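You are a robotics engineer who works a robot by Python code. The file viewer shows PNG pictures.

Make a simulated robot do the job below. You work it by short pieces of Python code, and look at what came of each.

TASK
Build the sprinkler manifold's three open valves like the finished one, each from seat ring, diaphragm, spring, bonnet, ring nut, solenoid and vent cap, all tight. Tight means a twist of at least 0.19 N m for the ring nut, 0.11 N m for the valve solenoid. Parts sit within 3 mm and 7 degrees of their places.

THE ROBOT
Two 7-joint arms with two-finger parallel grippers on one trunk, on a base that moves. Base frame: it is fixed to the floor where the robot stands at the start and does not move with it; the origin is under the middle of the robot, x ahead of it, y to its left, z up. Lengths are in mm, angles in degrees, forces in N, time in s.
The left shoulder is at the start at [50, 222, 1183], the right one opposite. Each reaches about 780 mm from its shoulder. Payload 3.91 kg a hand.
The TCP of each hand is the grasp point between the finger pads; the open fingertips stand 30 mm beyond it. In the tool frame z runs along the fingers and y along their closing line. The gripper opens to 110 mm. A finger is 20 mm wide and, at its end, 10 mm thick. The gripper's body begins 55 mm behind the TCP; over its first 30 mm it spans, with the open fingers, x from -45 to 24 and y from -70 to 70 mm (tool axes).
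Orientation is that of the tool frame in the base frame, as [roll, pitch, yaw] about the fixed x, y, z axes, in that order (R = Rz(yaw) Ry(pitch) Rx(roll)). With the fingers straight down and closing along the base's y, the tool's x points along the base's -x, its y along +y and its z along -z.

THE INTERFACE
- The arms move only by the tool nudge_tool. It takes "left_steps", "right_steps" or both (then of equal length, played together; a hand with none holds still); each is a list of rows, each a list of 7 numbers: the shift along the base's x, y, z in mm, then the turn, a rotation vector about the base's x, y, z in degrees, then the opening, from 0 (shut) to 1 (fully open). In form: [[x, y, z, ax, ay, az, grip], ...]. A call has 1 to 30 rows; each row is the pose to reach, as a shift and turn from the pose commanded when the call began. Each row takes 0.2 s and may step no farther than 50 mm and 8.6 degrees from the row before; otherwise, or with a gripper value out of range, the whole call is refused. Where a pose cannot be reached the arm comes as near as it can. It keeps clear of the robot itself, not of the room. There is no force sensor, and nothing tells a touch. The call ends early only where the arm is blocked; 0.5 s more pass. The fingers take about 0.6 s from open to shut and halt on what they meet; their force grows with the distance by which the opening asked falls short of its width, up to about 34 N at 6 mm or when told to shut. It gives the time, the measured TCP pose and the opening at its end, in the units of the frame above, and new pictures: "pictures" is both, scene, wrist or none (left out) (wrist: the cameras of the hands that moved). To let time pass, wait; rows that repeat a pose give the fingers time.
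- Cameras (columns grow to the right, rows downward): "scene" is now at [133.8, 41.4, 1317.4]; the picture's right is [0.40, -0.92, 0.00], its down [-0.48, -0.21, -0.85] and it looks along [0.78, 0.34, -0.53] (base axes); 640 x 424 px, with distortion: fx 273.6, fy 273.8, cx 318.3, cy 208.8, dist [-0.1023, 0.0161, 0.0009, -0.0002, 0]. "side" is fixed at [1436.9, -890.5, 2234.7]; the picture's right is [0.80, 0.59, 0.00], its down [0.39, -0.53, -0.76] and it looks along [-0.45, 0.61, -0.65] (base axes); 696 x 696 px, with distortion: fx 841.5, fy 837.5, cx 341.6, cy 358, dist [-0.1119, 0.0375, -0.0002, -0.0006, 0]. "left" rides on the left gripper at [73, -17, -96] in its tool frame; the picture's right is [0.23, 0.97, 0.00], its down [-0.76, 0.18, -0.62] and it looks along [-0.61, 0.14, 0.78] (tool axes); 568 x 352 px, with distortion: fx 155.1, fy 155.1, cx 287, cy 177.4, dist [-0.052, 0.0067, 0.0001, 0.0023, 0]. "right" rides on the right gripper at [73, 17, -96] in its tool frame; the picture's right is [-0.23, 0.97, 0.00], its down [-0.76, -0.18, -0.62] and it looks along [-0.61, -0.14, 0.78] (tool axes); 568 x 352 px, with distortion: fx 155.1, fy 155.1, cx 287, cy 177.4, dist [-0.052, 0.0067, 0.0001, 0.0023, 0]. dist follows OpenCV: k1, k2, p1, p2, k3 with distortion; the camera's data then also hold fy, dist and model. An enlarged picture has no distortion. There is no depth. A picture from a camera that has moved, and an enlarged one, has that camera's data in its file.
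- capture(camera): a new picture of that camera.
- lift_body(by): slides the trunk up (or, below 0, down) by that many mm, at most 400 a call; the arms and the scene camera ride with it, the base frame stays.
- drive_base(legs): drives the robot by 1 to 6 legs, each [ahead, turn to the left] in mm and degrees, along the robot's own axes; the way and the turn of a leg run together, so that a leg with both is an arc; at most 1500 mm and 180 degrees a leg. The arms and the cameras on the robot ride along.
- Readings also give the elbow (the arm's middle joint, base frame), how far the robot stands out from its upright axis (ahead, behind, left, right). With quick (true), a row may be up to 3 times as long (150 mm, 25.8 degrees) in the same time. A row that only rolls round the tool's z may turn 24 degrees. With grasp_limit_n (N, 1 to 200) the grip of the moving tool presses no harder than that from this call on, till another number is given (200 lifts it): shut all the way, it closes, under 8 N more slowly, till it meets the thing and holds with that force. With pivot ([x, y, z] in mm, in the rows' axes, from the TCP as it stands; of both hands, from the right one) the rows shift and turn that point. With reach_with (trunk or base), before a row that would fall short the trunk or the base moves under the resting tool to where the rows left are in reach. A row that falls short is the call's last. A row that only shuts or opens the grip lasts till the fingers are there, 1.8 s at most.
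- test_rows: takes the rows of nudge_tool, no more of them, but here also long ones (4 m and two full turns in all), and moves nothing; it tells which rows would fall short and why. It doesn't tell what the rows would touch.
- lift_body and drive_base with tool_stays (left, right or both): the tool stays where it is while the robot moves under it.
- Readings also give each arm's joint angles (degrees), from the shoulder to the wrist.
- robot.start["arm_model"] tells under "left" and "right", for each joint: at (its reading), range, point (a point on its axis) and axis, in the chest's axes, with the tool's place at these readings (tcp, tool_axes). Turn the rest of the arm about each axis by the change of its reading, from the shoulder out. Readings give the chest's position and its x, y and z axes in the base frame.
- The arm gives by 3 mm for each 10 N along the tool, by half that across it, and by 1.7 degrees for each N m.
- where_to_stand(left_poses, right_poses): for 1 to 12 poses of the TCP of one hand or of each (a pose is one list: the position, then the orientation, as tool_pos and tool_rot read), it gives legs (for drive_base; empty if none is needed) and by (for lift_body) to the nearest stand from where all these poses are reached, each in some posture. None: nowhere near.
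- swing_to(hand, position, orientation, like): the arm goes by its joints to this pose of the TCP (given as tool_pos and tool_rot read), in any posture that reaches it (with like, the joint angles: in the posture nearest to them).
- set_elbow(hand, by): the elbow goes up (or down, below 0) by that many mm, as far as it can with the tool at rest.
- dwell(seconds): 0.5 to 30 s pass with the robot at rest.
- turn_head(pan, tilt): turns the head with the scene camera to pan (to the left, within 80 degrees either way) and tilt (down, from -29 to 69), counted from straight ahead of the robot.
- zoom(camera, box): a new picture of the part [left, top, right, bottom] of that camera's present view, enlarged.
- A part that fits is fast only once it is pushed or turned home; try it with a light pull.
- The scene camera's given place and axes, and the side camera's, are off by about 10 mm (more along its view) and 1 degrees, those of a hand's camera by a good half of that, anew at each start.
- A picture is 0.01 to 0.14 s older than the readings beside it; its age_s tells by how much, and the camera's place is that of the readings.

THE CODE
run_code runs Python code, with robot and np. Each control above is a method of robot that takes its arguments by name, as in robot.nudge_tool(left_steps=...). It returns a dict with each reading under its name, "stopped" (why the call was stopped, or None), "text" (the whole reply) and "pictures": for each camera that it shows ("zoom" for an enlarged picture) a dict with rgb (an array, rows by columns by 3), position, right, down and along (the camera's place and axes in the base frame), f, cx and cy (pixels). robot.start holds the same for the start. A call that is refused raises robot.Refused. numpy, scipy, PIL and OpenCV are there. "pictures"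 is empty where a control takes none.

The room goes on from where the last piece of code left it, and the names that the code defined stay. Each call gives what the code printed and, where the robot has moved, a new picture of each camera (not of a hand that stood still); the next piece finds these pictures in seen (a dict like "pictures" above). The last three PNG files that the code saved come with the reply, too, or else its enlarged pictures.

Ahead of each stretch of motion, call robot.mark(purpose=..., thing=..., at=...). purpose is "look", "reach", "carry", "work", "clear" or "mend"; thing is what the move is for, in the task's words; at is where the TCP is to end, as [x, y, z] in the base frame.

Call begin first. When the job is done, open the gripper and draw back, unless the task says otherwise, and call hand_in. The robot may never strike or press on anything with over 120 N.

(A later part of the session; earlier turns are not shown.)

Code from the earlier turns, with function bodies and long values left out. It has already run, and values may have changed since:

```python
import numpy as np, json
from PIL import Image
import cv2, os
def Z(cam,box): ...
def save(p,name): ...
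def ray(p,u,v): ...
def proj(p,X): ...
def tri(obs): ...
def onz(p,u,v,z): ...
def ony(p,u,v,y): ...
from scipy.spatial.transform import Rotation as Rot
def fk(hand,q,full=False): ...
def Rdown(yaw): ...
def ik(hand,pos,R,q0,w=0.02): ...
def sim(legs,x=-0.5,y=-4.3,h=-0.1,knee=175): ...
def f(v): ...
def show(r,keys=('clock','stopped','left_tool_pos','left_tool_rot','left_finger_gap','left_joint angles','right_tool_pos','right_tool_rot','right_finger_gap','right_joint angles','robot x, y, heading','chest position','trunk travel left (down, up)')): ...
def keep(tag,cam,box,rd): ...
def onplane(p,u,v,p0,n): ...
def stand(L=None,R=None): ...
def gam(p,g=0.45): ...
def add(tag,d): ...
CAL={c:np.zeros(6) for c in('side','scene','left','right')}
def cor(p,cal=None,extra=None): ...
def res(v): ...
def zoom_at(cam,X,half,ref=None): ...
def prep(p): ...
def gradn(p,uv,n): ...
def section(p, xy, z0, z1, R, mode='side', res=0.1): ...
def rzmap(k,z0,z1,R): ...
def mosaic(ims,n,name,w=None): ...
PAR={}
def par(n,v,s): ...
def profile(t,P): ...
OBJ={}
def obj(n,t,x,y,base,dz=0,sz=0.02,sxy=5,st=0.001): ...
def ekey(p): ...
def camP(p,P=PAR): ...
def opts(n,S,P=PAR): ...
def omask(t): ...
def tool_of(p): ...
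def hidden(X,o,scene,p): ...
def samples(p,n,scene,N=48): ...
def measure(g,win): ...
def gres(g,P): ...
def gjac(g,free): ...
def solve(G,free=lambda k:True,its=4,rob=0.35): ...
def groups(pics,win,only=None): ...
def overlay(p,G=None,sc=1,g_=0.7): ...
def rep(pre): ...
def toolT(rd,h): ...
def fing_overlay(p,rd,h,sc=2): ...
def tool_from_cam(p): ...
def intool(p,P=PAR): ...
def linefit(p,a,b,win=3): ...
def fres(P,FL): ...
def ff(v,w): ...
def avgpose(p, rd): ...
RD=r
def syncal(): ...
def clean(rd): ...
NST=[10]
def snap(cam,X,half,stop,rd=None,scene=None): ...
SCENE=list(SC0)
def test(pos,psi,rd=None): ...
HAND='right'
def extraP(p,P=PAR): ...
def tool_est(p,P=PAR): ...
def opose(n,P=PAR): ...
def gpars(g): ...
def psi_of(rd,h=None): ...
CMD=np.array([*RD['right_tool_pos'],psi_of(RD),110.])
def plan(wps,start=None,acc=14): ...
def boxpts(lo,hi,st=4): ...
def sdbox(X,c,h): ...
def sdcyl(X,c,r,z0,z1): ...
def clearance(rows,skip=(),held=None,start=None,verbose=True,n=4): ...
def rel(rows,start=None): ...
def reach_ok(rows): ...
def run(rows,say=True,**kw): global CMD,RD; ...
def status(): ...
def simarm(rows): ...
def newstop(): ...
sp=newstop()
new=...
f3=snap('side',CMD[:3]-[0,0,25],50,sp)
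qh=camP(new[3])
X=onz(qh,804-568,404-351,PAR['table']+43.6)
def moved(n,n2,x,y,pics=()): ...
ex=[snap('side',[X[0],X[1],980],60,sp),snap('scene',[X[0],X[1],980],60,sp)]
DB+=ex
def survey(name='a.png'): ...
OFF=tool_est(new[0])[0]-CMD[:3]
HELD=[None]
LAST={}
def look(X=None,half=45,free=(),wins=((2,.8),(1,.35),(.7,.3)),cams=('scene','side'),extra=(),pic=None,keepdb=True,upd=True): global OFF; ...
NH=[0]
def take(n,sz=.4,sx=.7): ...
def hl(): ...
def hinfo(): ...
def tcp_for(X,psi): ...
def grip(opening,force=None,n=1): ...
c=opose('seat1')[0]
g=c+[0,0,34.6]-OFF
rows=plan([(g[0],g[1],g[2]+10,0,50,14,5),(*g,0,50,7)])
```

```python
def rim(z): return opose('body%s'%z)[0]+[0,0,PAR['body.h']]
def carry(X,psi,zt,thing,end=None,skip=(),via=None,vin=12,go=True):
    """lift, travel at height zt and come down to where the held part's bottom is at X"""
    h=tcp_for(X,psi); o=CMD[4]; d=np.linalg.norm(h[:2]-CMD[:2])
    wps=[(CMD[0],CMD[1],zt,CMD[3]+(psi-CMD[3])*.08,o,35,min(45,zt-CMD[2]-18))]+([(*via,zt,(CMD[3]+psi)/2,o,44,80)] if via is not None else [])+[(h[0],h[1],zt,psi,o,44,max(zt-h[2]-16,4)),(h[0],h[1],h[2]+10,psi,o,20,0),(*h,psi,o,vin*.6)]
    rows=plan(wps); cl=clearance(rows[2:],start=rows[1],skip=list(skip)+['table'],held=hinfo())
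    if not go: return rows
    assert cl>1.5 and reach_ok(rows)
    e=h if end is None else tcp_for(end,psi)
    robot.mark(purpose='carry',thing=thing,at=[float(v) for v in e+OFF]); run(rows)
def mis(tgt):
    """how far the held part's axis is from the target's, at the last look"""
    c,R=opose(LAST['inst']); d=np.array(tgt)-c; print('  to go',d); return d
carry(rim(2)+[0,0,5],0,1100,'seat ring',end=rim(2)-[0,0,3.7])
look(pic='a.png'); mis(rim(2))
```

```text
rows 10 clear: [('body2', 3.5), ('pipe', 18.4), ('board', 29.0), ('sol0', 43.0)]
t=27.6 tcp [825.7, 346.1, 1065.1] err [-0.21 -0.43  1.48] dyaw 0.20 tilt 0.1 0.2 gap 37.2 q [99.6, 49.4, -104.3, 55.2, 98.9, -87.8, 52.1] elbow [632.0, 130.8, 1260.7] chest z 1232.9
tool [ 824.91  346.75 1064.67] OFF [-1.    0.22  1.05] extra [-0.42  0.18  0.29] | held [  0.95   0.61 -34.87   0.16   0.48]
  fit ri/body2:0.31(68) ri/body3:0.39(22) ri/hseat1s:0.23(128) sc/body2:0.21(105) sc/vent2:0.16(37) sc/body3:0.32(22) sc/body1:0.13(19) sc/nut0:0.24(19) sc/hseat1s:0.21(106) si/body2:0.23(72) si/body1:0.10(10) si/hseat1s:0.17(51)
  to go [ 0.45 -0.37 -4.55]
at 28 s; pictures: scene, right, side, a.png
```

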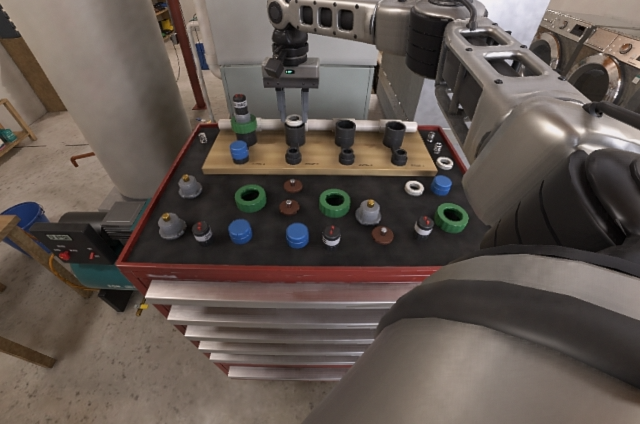

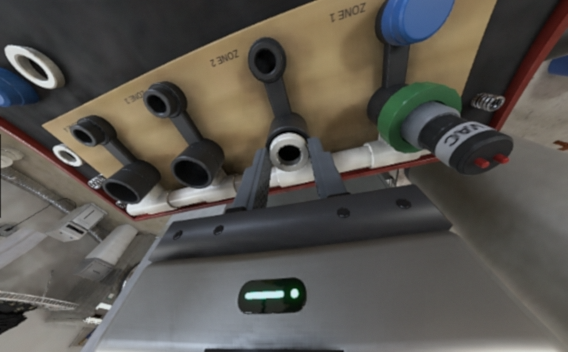

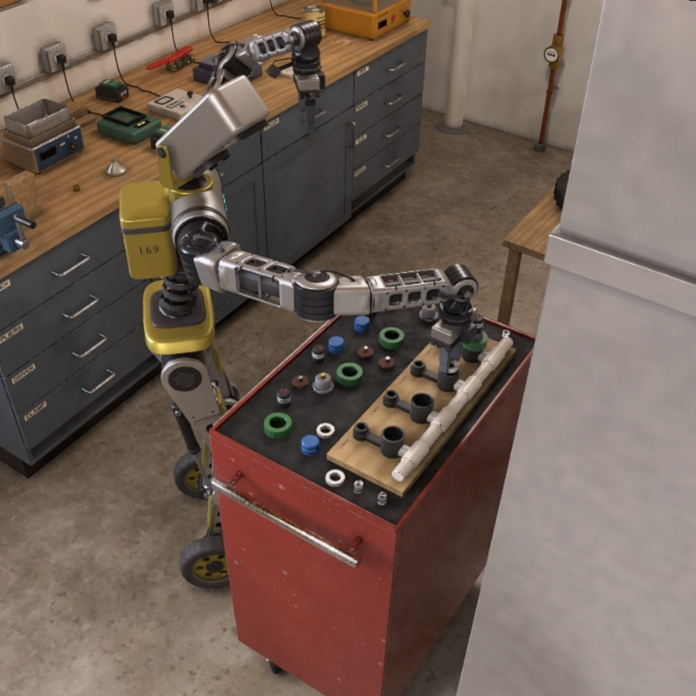

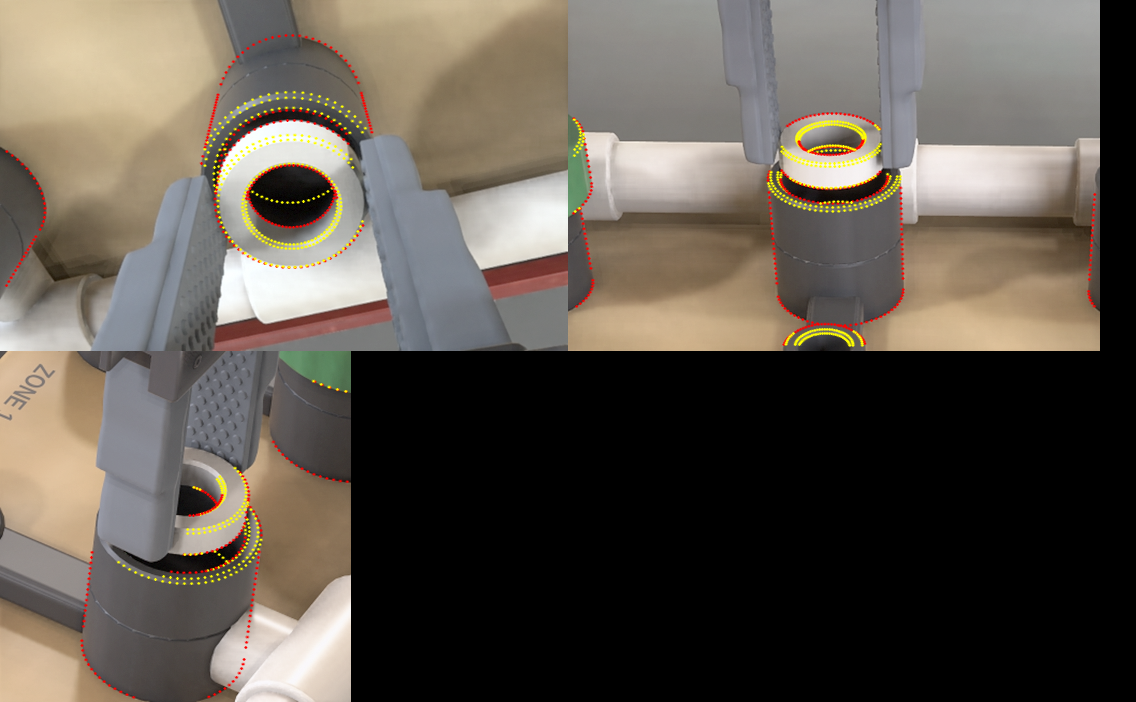

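```python
def glob(n=1):
    global OFF
    for i in range(n): G=groups(DB,.8); solve(G,rob=.3)
    syncal(); OFF=tool_est(LAST['ps'][0])[0]-CMD[:3]
    rep(HAND+'.')
glob(2); rep('body.'); print(hl(),OFF)
d=mis(rim(2)-[0,0,3.8])
def settle(d,v=4,lead=.45):
    """go down by d; the sideways part is made in the first stretch"""
    e=CMD[:3]+d; rows=plan([(e[0],e[1],CMD[2]+d[2]*lead,CMD[3],CMD[4],v,0),(*e,CMD[3],CMD[4],v)]); return run(rows)
settle(d); look(pic='a.png'); mis(rim(2))
```

```text
right. {'0': -0.83, '1': 2.71, '2': -2.37, '3': -0.18, '4': -0.26, '5': -0.01}
body. {'ro': 23.71, 'ri': 19.21, 'h': 47.84, 'hf': 26.01, 'c': 1.0}
[  0.77   0.32 -34.77] [-0.76  0.02  1.14]
  to go [ 0.44 -0.41 -8.34]
t=28.4 tcp [827.0, 345.3, 1056.3] err [ 0.65 -0.82  1.02] dyaw 0.20 tilt 0.1 0.2 gap 37.2 q [98.5, 49.6, -104.2, 55.2, 98.7, -86.8, 52.1] elbow [632.3, 129.4, 1260.5] chest z 1232.9
tool [ 825.67  345.48 1055.62] OFF [-0.68 -0.64  0.34] extra [-0.96 -0.03  0.47] | held [  0.66   0.31 -34.58   0.07   0.59]
  fit ri/body2:0.21(79) ri/body3:0.40(18) ri/hseat1s:0.20(112) sc/body2:0.21(81) sc/vent2:0.16(87) sc/body3:0.27(20) sc/body1:0.19(19) sc/nut0:0.21(19) sc/hseat1s:0.21(84) si/body2:0.24(68) si/vent2:0.18(8) si/hseat1s:0.15(41)
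  to go [0.06 0.7  4.4 ]
at 28 s; pictures: scene, right, side, a.png
```

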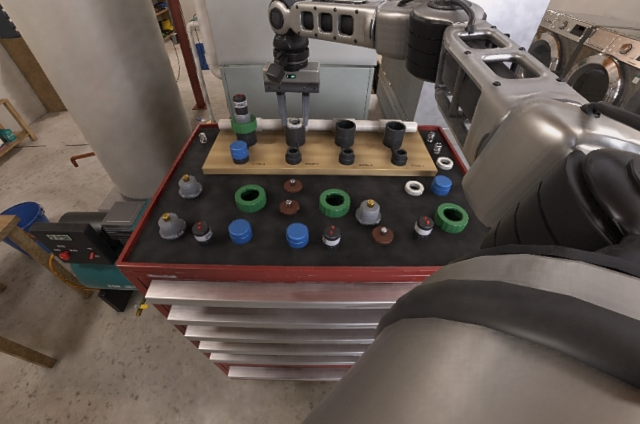

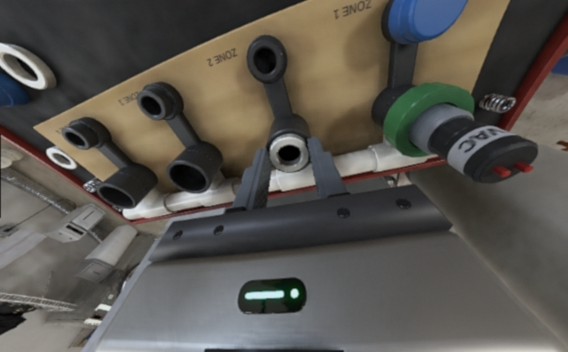

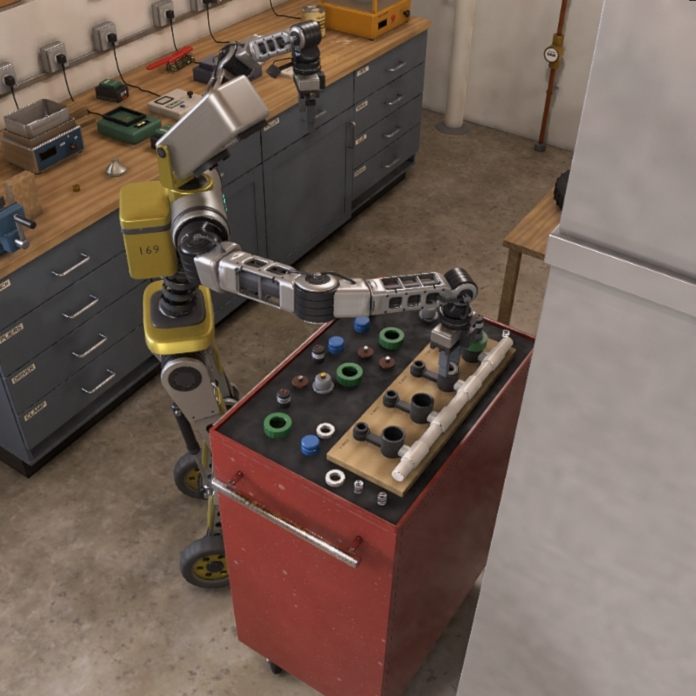

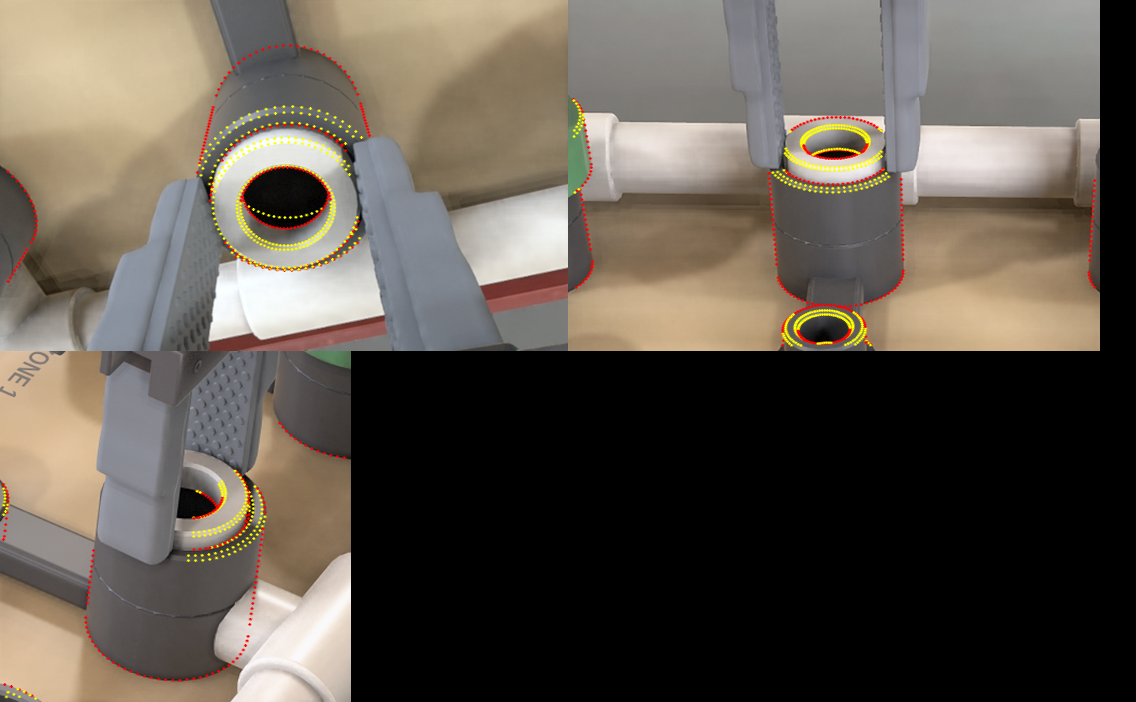

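```python
def put(name,z,dz,on='body',sz=3,st=3):
    """book the held part as standing in valve z, its bottom dz above the board"""
    t=HELD[0]['t']; b=opose('%s%s'%(on,z))[0]; obj(name,t,b[0],b[1],'board',dz,sz,.6,st); SCENE.append(name); HELD[0]=None
robot.mark(purpose='clear',thing='seat ring',at=[float(v) for v in CMD[:3]+OFF])
grip(47)
put('Vseat2',2,26)
ps=look(X=rim(2)-[0,0,10],half=35,free=['Vseat2'],pic='a.png',keepdb=False,wins=((3,1.5),(1.5,.6),(.8,.3)))
Image.fromarray(gam(ps[0],.5)).save('b.png')
```

```text
t=29.0 tcp [826.3, 344.4, 1055.4] err [-0.05 -1.72  0.12] dyaw 0.20 tilt 0.0 0.2 gap 46.7 q [98.5, 49.8, -104.2, 55.4, 98.7, -86.7, 52.1] elbow [632.8, 131.8, 1258.9] chest z 1232.9
tool [ 825.48  344.62 1055.34] OFF [-0.87 -1.5   0.06] extra [-0.32  0.13  0.26] | Vseat2 [ 826.38  346.05 1003.64] tilt 0.4 0.2
  fit ri/body2:0.18(110) ri/Vseat2:0.31(105) sc/body2:0.17(123) sc/vent2:0.15(86) sc/body3:0.30(23) sc/body1:0.17(19) sc/nut0:0.27(20) sc/Vseat2:0.19(27) si/body2:0.26(69) si/body1:0.08(9) si/Vseat2:0.17(29)
at 29 s; pictures: scene, right, side, a.png, b.png
```

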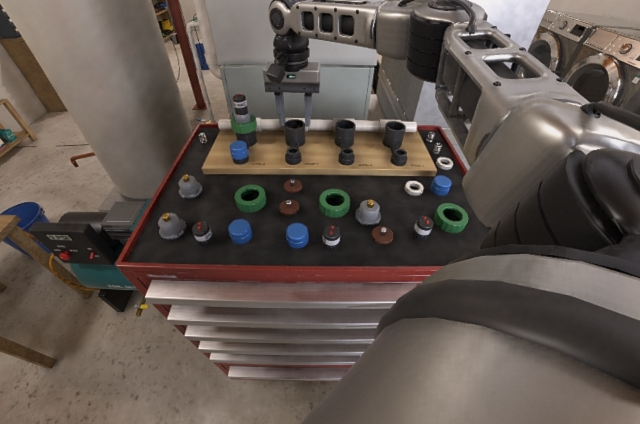

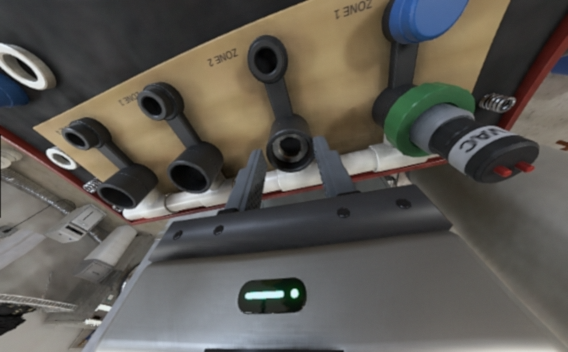

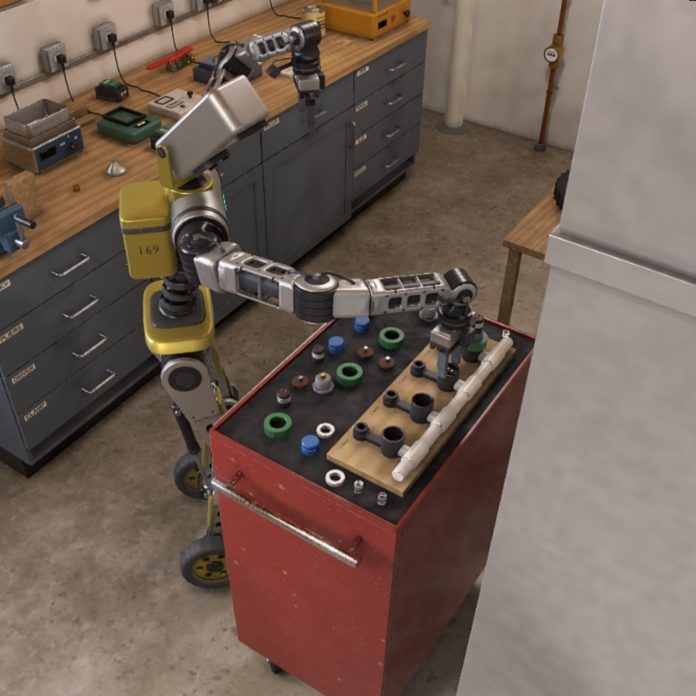

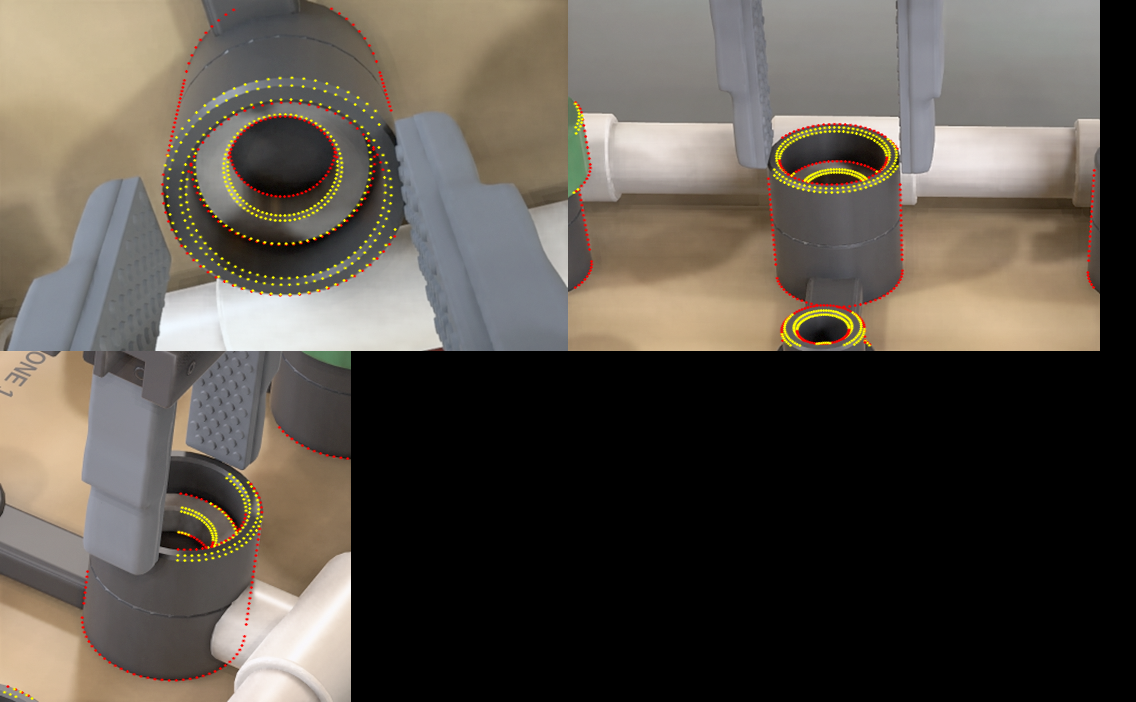

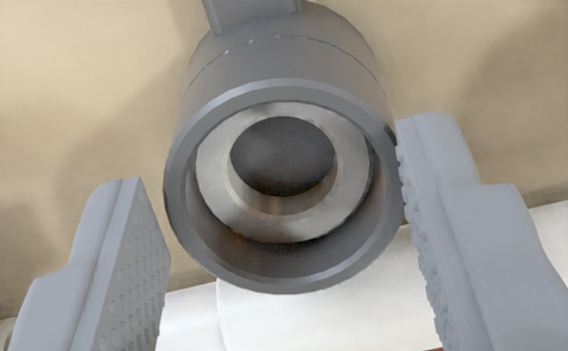

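```python
OFFM=[np.array([-.5,-.2,.8])]
def quality(n,cam=None):
    o=[(np.sqrt(np.average(np.minimum((gres(g,PAR)/g['k'])**2,1),weights=g['w']+1e-9)),g['w'].sum(),g['W'].sum()) for g in LAST['G'] if g['n']==n and g['p']['cam']==(cam or HAND)]
    return o[0] if o else (9,0,0)
def support(verbose=False):
    """which parts no longer match their outline in the fixed cameras"""
    st=newstop(); ps=[snap('side',[640,150,980],150,st),snap('side',[640,430,980],150,st),snap('side',[810,290,1010],220,st),snap('scene',[660,140,975],130,st),snap('scene',[660,420,975],130,st)]; best={}
    G=groups(ps,1.2); solve(G,free=lambda k:k.startswith('scene@'+st),rob=.5)
    for g in groups(ps,1.2):
        m=g['W']>.5
        if m.sum()>=10: best[g['n']]=max(best.get(g['n'],0),float(np.mean((abs(gres(g,PAR))[m]<max(.6*g['k'],1))&(g['w'][m]>.15))))
    bad={n:round(v,2) for n,v in best.items() if v<.55}; print('doubtful',bad,'unseen',[n for n in SCENE if n not in best and n[0]!='V' and OBJ[n]['t']!='spr' and n[-1]!='0'])
    return bad
def yaws(n,tipz,op,rng=range(-90,181,15)):
    c=opose(n)[0]; print(n,{ps:round(float(clearance(np.array([[c[0],c[1],c[2]+tipz+30,ps,op]]),skip=[n,'table'],start=np.array([c[0],c[1],c[2]+tipz+70,ps,op]),verbose=False))) for ps in rng})
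TOP={'seat':9.6,'dia':24.7,'bon':43.6,'nut':20.8,'sol':43,'cap':24.8,'spr':24}
NAME={'seat':'seat ring','dia':'diaphragm','bon':'bonnet','nut':'ring nut','sol':'solenoid','cap':'vent cap','spr':'spring'}
def reach(n,psi,tipz,op,zt,via=None,op0=None):
    global OFF
    t=OBJ[n]['t']; c=opose(n)[0]; OFF=OFFM[0].copy(); h=c+[0,0,TOP[t]+40]-OFF; o0=CMD[4] if op0 is None else op0; zt=max(zt,CMD[2]+20)
    wps=[(CMD[0],CMD[1],zt,CMD[3],o0,35,min(40,max(zt-CMD[2]-25,5)))]+([(*via,zt,(CMD[3]+psi)/2,(o0+op)/2,44,80)] if via is not None else [])+[(h[0],h[1],max(zt-15,h[2]+35),psi,op,44,40),(*h,psi,op,22)]
    rows=plan(wps); k=int(np.argmax(rows[:,2]>CMD[2]+6)); cl=clearance(rows[k+1:],start=rows[k]); assert cl>2 and reach_ok(rows)
    robot.mark(purpose='reach',thing=NAME[t],at=[float(v) for v in c+[0,0,tipz+30]]); run(rows)
    if t=='spr': return
    look(X=c+[0,0,TOP[t]/2],free=[n],wins=((2.5,1),(1.2,.4),(.7,.3))); q=quality(n); assert q[0]<.5 and q[1]>25 and np.linalg.norm(opose(n)[0]-c)<3,q
    OFFM[0]=.7*OFFM[0]+.3*OFF
def grasp(n,tipz,w,force):
    global OFF
    c=opose(n)[0]; OFF=(OFF+OFFM[0])/2; g=c+[0,0,tipz+30]-OFF
    rows=plan([(g[0],g[1],CMD[2]-8,CMD[3],CMD[4],12,3),(*g,CMD[3],CMD[4],9)]); assert clearance(rows,skip=[n,'table'])>1
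    run(rows,say=False); grip(0,force); assert abs(RD[HAND+'_finger_gap']-w)<2.5
    take(n,sz=.7)
def place_seat(z,zt=1100,psi=None):
    psi=CMD[3] if psi is None else psi
    carry(rim(z)+[0,0,5],psi,zt,'seat ring',end=rim(z)-[0,0,3.7]); look(); q=quality(LAST['inst']); assert q[0]<.5 and q[1]>40
    d=mis(rim(z)); assert np.hypot(*d[:2])<3
    d[2]+=hl()[2]+30+1.2; d[:2]*=.8
    settle(d); look(keepdb=False); d=mis(rim(z)); assert np.hypot(*d[:2])<1.2 and d[2]>2.2
    robot.mark(purpose='clear',thing='seat ring',at=[float(v) for v in CMD[:3]+OFF]); grip(47); put('Vseat%s'%z,z,26)
    look(X=rim(z)-[0,0,10],half=35,free=['Vseat%s'%z],pic='a.png',keepdb=False,wins=((3,1.5),(1.5,.6),(.8,.3)))
support(); yaws('seat2',4.6,50,range(-45,91,15)); yaws('seat3',4.6,48,range(-60,91,15))
```

```text
doubtful {} unseen []
seat2 {-45: 14, -30: 6, -15: 1, 0: 2, 15: 2, 30: 2, 45: 9, 60: 12, 75: 10, 90: 11}
seat3 {-60: 6, -45: 4, -30: 0, -15: -2, 0: -1, 15: -2, 30: -1, 45: 2, 60: 7, 75: 7, 90: 6}
at 29 s; pictures: 217_zoom.png, 219_zoom.png, 221_zoom.png
```

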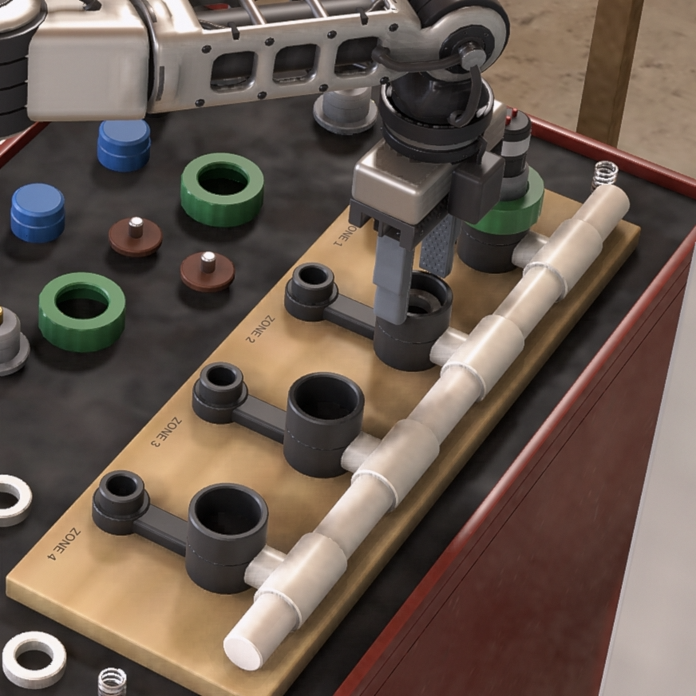

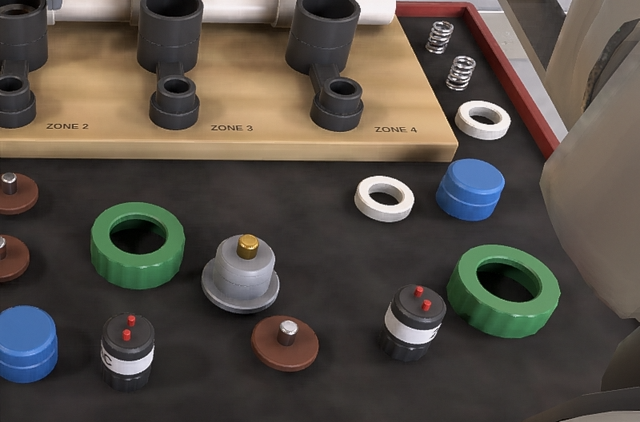

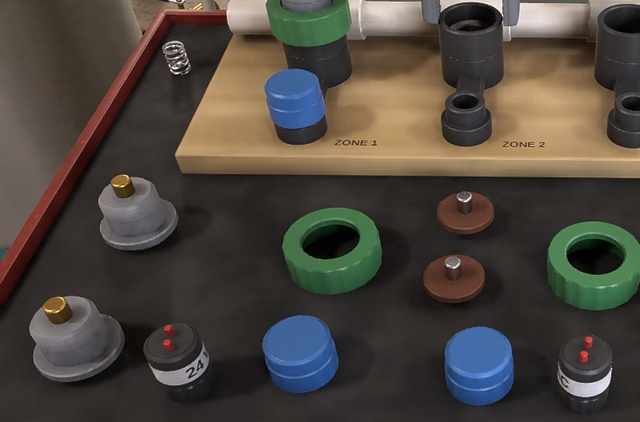

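```python
_look=look
def sq(im,n=360):
    h,w=im.shape[:2]; a=(w-h)//2; return cv2.resize(im[:,a:a+h],(n,n),interpolation=cv2.INTER_AREA)
def look(*a,pic='a.png',raw=False,**k):
    ps=_look(*a,**k)
    if pic: mosaic([sq(gam(p,.6) if raw else overlay(p)) for p in ps[:3]],3,pic)
    return ps
reach('seat2',55,4.6,50,1095)
grasp('seat2',4.6,37.3,12)
place_seat(3)
```

```text
rows 12 clear: [('seat2', 10.9), ('board', 12.4), ('body2', 14.5), ('capC', 14.9)]
t=32.0 tcp [690.6, 80.4, 1009.3] err [ 0.19 -2.72  0.57] dyaw 0.30 tilt 0.2 -0.1 gap 50.3 q [106.6, 110.5, -107.3, 113.0, 83.9, -90.8, -4.4] elbow [492.0, -131.0, 1197.9] chest z 1227.8
tool [ 689.98   81.96 1009.58] OFF [-0.42 -1.16  0.85] extra [0.42 1.44 0.85] | seat2 [690.01  82.85 959.94] tilt 0.0 0.0
  fit ri/capC:0.28(33) ri/seat2:0.19(145) sc/bonD:0.25(24) sc/capC:0.25(73) sc/nutC:0.21(51) sc/seat2:0.18(57) sc/seat3:0.16(85) sc/vent4:0.09(18) si/capC:0.23(42) si/seat2:0.17(55)
rows 2 clear: [('board', 12.3), ('capC', 15.0), ('vent4', 33.8), ('nutC', 52.9)]
t=34.1 tcp [690.8, 82.6, 994.9] err [ 0.34 -1.07  1.2 ] dyaw 0.20 tilt 0.2 0.0 gap 36.4 q [105.4, 109.9, -109.5, 112.5, 83.1, -87.5, -4.0] elbow [494.0, -125.9, 1200.8] chest z 1227.8
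held at [  0.   -0.  -34.6] gap 36.4
rows 10 clear: [('body3', 4.2), ('pipe', 15.5), ('capC', 23.1), ('board', 30.3)]
t=37.0 tcp [832.6, 230.9, 1065.2] err [0.02 1.23 0.99] dyaw 0.20 tilt 0.2 -0.1 gap 36.3 q [97.7, 68.3, -96.6, 67.7, 92.2, -91.6, -8.4] elbow [620.8, 34.5, 1247.2] chest z 1231.9
tool [ 833.03  231.98 1066.13] OFF [0.45 2.31 1.91] extra [0.07 0.47 0.96] | held [ -1.35   0.23 -34.76   0.04   0.17]
  fit ri/body3:0.22(75) ri/hseat2s:0.20(123) sc/body3:0.19(101) sc/vent3:0.14(33) sc/body4:0.20(32) sc/hseat2s:0.21(58) si/body3:0.18(76) si/hseat2s:0.16(54)
  to go [-0.   -2.04 -5.93]
t=37.8 tcp [832.0, 228.9, 1056.6] err [-0.58  0.86  1.87] dyaw 0.20 tilt 0.2 -0.1 gap 36.3 q [96.5, 68.9, -96.7, 68.3, 92.2, -90.3, -8.3] elbow [621.9, 34.0, 1242.5] chest z 1231.9
tool [ 832.26  229.67 1056.72] OFF [-0.32  1.63  1.99] extra [-0.63  1.32  0.51] | held [ -1.17   0.27 -35.09   0.27   0.27]
  fit ri/body3:0.25(83) ri/hseat2s:0.19(109) sc/body2:0.22(24) sc/body3:0.18(78) sc/vent3:0.14(83) sc/body4:0.31(26) sc/hseat2s:0.23(46) si/body3:0.21(68) si/hseat2s:0.19(43)
  to go [0.66 0.07 3.81]
t=38.4 tcp [833.5, 230.4, 1057.3] err [0.92 2.36 2.57] dyaw 0.20 tilt 0.2 -0.1 gap 47.2 q [96.5, 68.8, -96.7, 68.2, 92.2, -90.3, -8.3] elbow [619.8, 33.3, 1244.6] chest z 1231.9
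tool [ 832.17  230.41 1056.5 ] OFF [-0.4   2.37  1.77] extra [-1.04  0.31 -0.72] | Vseat3 [ 831.53  229.12 1003.67] tilt 0.1 0.2
  fit ri/body3:0.26(113) ri/Vseat3:0.28(104) sc/body2:0.22(23) sc/body3:0.19(97) sc/vent3:0.14(83) sc/body4:0.31(26) sc/Vseat3:0.15(16) si/body3:0.15(81) si/Vseat3:0.22(36)
at 38 s; pictures: scene, right, side, a.png
```

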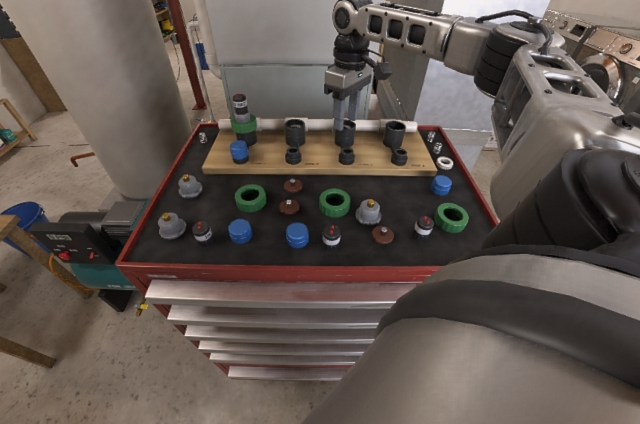

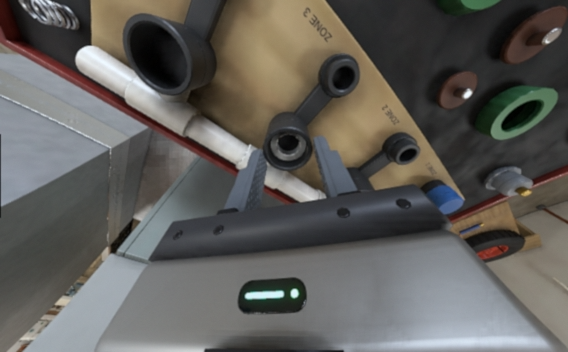

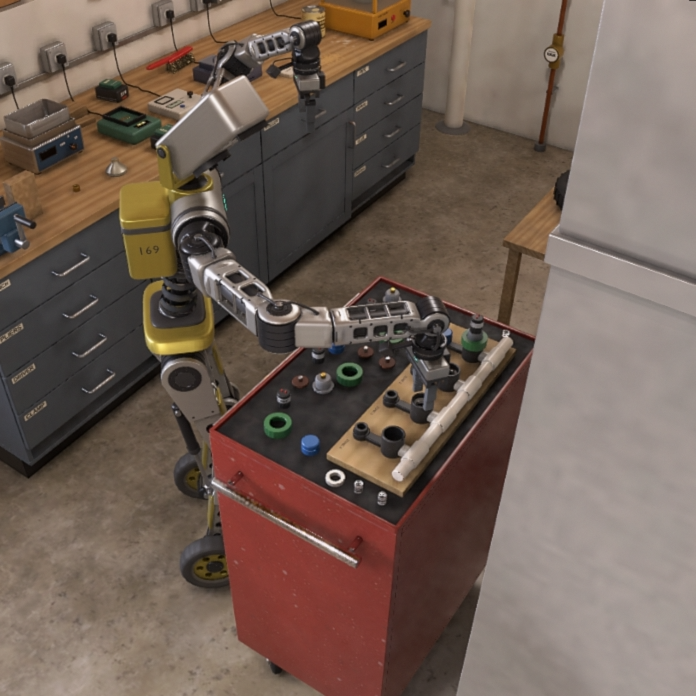

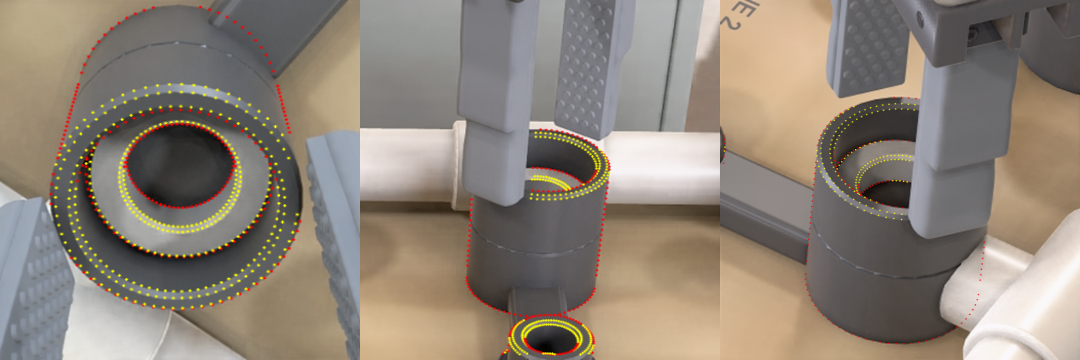

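```python
def status():
    r=RD; ro=r[HAND+'_tool_rot']
    print('t=%.1f'%r['clock'],'err',np.array(r[HAND+'_tool_pos'])-CMD[:3],'dyaw %.1f'%((psi_of(r)-CMD[3]+180)%360-180),'tilt %.1f %.1f'%(ro[0]%360-180,ro[1]),'gap',r[HAND+'_finger_gap'],'q',[round(v) for v in r[HAND+'_joint angles']],'elb z',round(r[HAND+'_elbow'][2]),'chest',round(r['chest position'][2]))
import io,contextlib
def look(*a,pic='a.png',raw=False,v=False,**k):
    b=io.StringIO()
    with contextlib.redirect_stdout(b): ps=_look(*a,**k)
    L=b.getvalue().splitlines(); print(L[0]); 
    if v: print(L[1])
    if pic: mosaic([sq(gam(p,.6) if raw else overlay(p)) for p in ps[:3]],3,pic)
    return ps
glob(2); OFFM[0]=np.array([-.3,.3,1.1]); support()
reach('seat3',65,4.6,48,1095)
grasp('seat3',4.6,37,12)
place_seat(4)
```

```text
right. {'0': -0.87, '1': 3.05, '2': -2.31, '3': -0.18, '4': -0.29, '5': 0.02}
doubtful {} unseen []
rows 10 clear: [('rimR', 10.0), ('seat3', 10.1), ('spr2', 10.6), ('board', 10.8)]
t=41.0 err [ 0.42 -0.71  0.5 ] dyaw 0.0 tilt -0.1 0.1 gap 47.2 q [95, 104, -99, 82, 90, -86, -40] elb z 1222 chest 1228
tool [ 784.05  -11.03 1007.95] OFF [-0.92 -0.74  0.05] extra [-0.23  0.42  0.07] | seat3 [784.79 -10.04 959.39] tilt 0.0 0.0
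rows 2 clear: [('rimR', 8.5), ('spr2', 9.8), ('board', 10.2), ('capC', 39.0)]
t=43.0 err [ 0.81 -0.44  0.63] dyaw 0.0 tilt -0.1 0.1 gap 37.0 q [94, 104, -101, 81, 90, -83, -40] elb z 1220 chest 1228
held at [  0.   -0.  -34.6] gap 37.0
rows 8 clear: [('body4', 4.7), ('pipe', 15.5), ('spr2', 23.9), ('board', 27.0)]
t=45.4 err [ 3.78 -0.35  1.33] dyaw -0.1 tilt -0.2 0.1 gap 36.9 q [92, 83, -88, 69, 89, -94, -31] elb z 1238 chest 1235
tool [ 841.24  111.42 1064.86] OFF [2.23 0.27 0.7 ] extra [-0.77  0.51 -0.15] | held [ -1.17   0.1  -34.96  -0.02  -0.02]
  to go [-2.27  0.28 -4.91]
t=46.3 err [ 2.   -0.48 -0.09] dyaw 0.0 tilt -0.1 0.1 gap 36.9 q [90, 83, -88, 70, 89, -92, -31] elb z 1232 chest 1235
tool [ 838.77  111.96 1056.28] OFF [1.57 0.58 0.79] extra [-0.46  0.48  0.58] | held [ -1.11   0.04 -34.98   0.01   0.36]
  to go [ 0.09 -0.32  3.69]
t=46.9 err [ 1.9  -0.58 -0.09] dyaw 0.0 tilt -0.1 0.1 gap 47.0 q [90, 83, -88, 70, 89, -92, -31] elb z 1232 chest 1235
tool [ 838.82  112.11 1055.85] OFF [1.62 0.73 0.36] extra [-0.31  0.68  0.15] | Vseat4 [ 838.14  111.06 1003.18] tilt -0.1 0.3
at 47 s; pictures: scene, right, side, a.png
```

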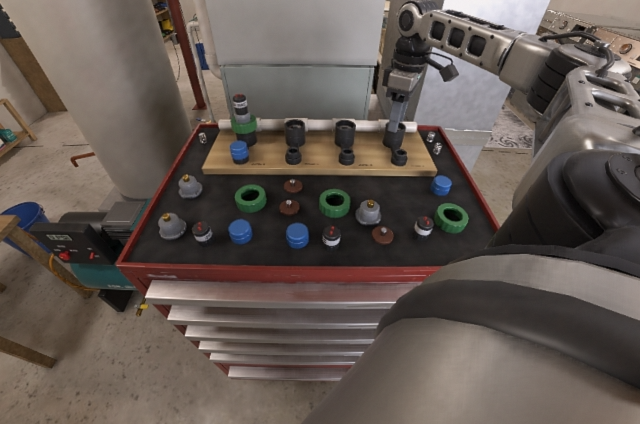

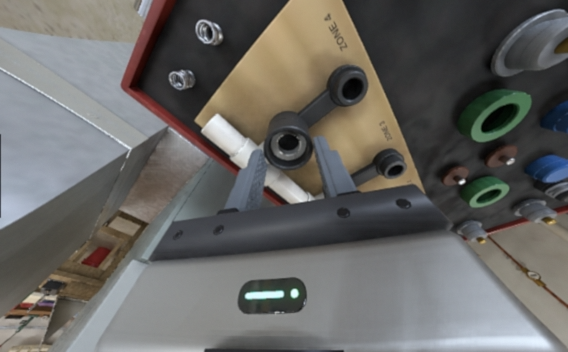

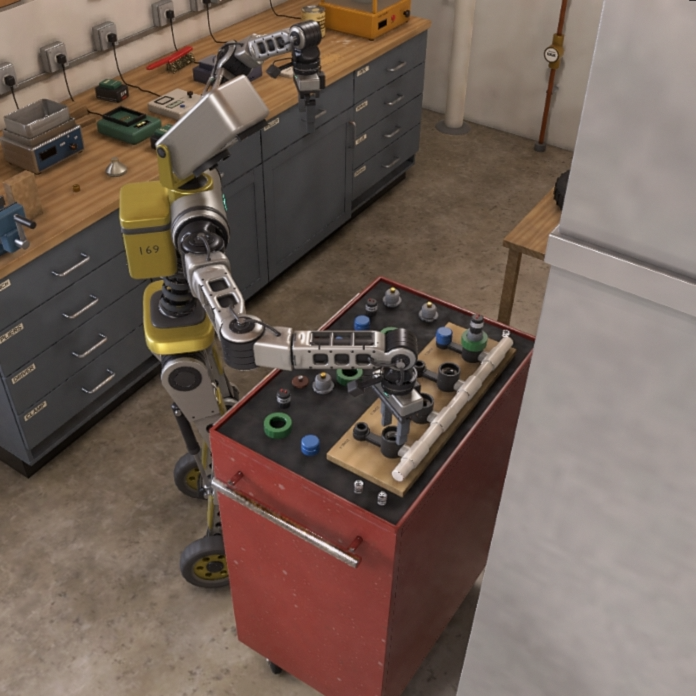

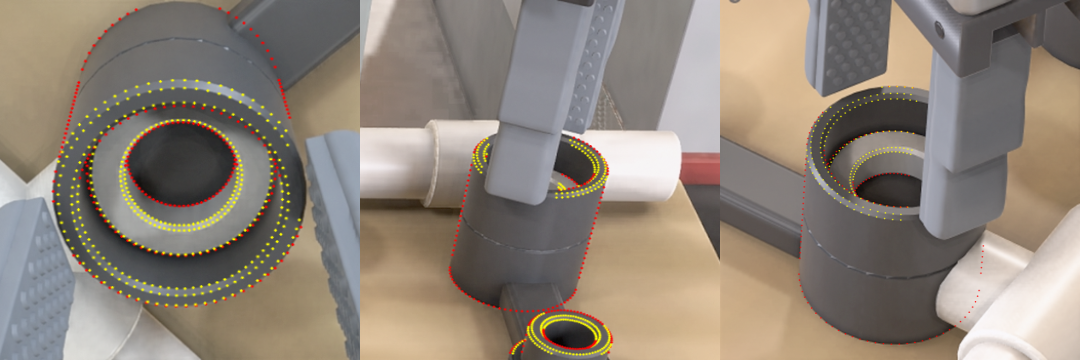

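```python
glob(1); support()
def dia_final(z): return opose('body%s'%z)[0]+[0,0,PAR['body.hf']+PAR['seat.h']-PAR['dia.z1']]
def hover_dia(z,psi=None,zt=1105):
    psi=CMD[3] if psi is None else psi
    carry(rim(z)+[0,0,3.5-PAR['dia.z1']],psi,zt,'diaphragm',end=dia_final(z)+[0,0,1.5],skip=['body%s'%z,'Vseat%s'%z]); look(); q=quality(LAST['inst']); assert q[0]<.5 and q[1]>30,q
    return mis(dia_final(z))
yaws('diaC',18.4,24,range(0,91,30))
reach('diaC',60,18.4,24,1095,via=(680,150))
grasp('diaC',18.4,9.5,12)
hover_dia(4)
```

```text
right. {'0': -0.82, '1': 3.23, '2': -2.22, '3': -0.2, '4': -0.29, '5': 0.01}
doubtful {} unseen []
diaC {0: 16, 30: 20, 60: 13, 90: 9}
rows 11 clear: [('diaC', 11.3), ('body4', 14.9), ('bonD', 15.9), ('pipe', 20.7)]
t=51.3 err [ 1.9  -1.05  0.91] dyaw 0.2 tilt 0.3 0.1 gap 24.9 q [86, 106, -91, 142, 87, -87, 24] elb z 1232 chest 1229
tool [ 559.95  164.63 1023.98] OFF [ 2.15 -1.22  0.69] extra [-0.31 -0.25 -0.11] | diaC [557.36 165.86 959.37] tilt 0.0 0.0
rows 3 clear: [('bonD', 12.5), ('rimF', 29.6), ('solC', 36.2), ('solB', 52.7)]
t=53.8 err [ 1.47 -0.36  0.75] dyaw 0.2 tilt 0.3 0.0 gap 8.8 q [84, 105, -93, 142, 84, -84, 25] elb z 1236 chest 1229
held at [  0.    0.  -48.4] gap 8.8
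rows 11 clear: [('pipe', 16.9), ('bonD', 18.9), ('solC', 40.2), ('board', 43.3)]
t=56.9 err [-0.25 -1.74 -0.27] dyaw 0.2 tilt 0.3 0.0 gap 9.0 q [83, 83, -75, 71, 87, -96, -26] elb z 1228 chest 1229
tool [ 836.67  110.9  1068.59] OFF [-0.78 -0.63 -0.58] extra [-0.36  0.55 -0.09] | held [ -0.62  -0.18 -48.57  -0.22   0.09]
  to go [  2.01   0.58 -14.21]
at 57 s; pictures: scene, right, side, a.png
```

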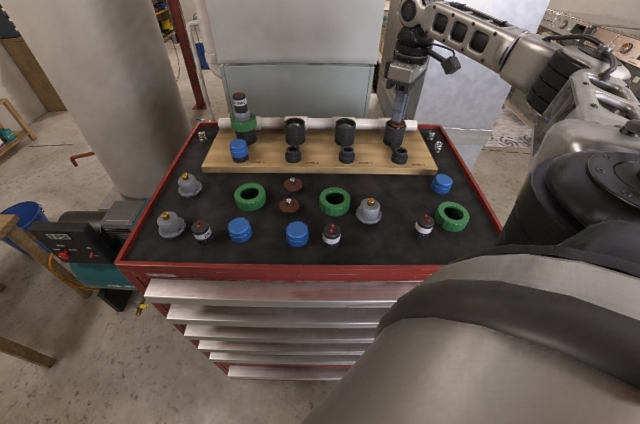

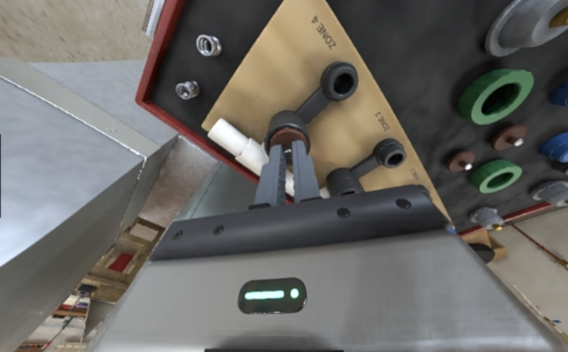

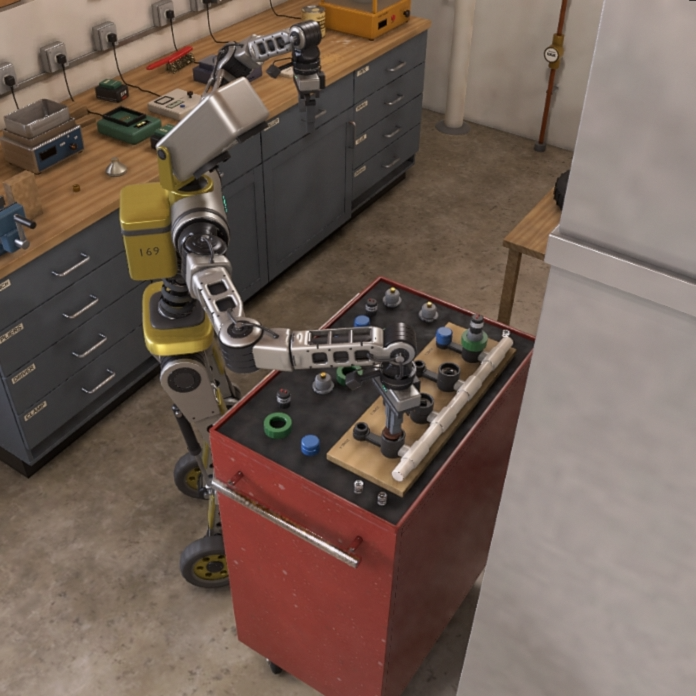

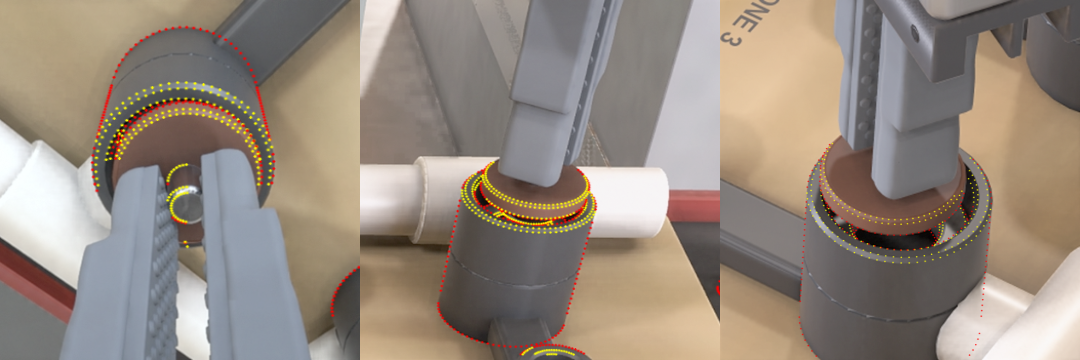

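```python
def settle(d,v=4,lead=None,free=2.5):
    """go down by d; the sideways part is made within the first 'free' mm"""
    e=CMD[:3]+d; lat=np.hypot(*d[:2]); n1=1 if lat<1.2 else 2; rows=[[*(CMD[:2]+d[:2]*(i+1)/n1),CMD[2]-min(free,-d[2]*.5)*.6*(i+1)/n1,CMD[3],CMD[4]] for i in range(n1)]
    rest=rows[-1][2]-e[2]; n=max(1,int(np.ceil(abs(rest)/v))); z0=rows[-1][2]
    rows+=[[e[0],e[1],z0-rest*(i+1)/n,CMD[3],CMD[4]] for i in range(n)]
    return run(rows)
def finish_dia(z):
    d=mis(dia_final(z)+[0,0,1.3]); assert np.hypot(*d[:2])<3.5; d[:2]*=.9
    settle(d,v=3.2); look(keepdb=False); d=mis(dia_final(z)); m=HELD[0]['pn']; assert np.hypot(*d[:2])<1.3 and d[2]>-3.2 and np.hypot(PAR[m+'.a'],PAR[m+'.b'])<3
    robot.mark(purpose='clear',thing='diaphragm',at=[float(v) for v in CMD[:3]+OFF]); grip(17); put('Vdia%s'%z,z,28.65)
    look(X=rim(z)-[0,0,5],half=35,free=['Vdia%s'%z],keepdb=False,wins=((2,1),(1.2,.5),(.8,.3))); print('should be',dia_final(z))
finish_dia(4)
```

```text
to go [  2.01   0.58 -12.91]
t=58.4 err [ 0.74 -1.26  1.44] dyaw 0.2 tilt 0.3 0.0 gap 9.0 q [81, 83, -76, 70, 87, -94, -26] elb z 1226 chest 1229
tool [ 838.95  111.86 1057.33] OFF [-0.31 -0.2   1.07] extra [-0.39  0.52 -0.32] | held [ -0.5   -0.1  -48.72   0.01   0.  ]
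  to go [-0.26 -0.53 -2.81]
t=59.0 err [ 0.84 -1.16  1.34] dyaw 0.2 tilt 0.3 0.0 gap 16.8 q [81, 83, -76, 70, 87, -94, -26] elb z 1224 chest 1229
tool [ 838.98  111.84 1057.17] OFF [-0.28 -0.22  0.91] extra [-0.4   0.4  -0.38] | Vdia4 [ 838.91  111.   1006.12] tilt -0.7 0.6
should be [ 838.68  110.74 1005.81]
at 59 s; pictures: scene, right, side, a.png
```

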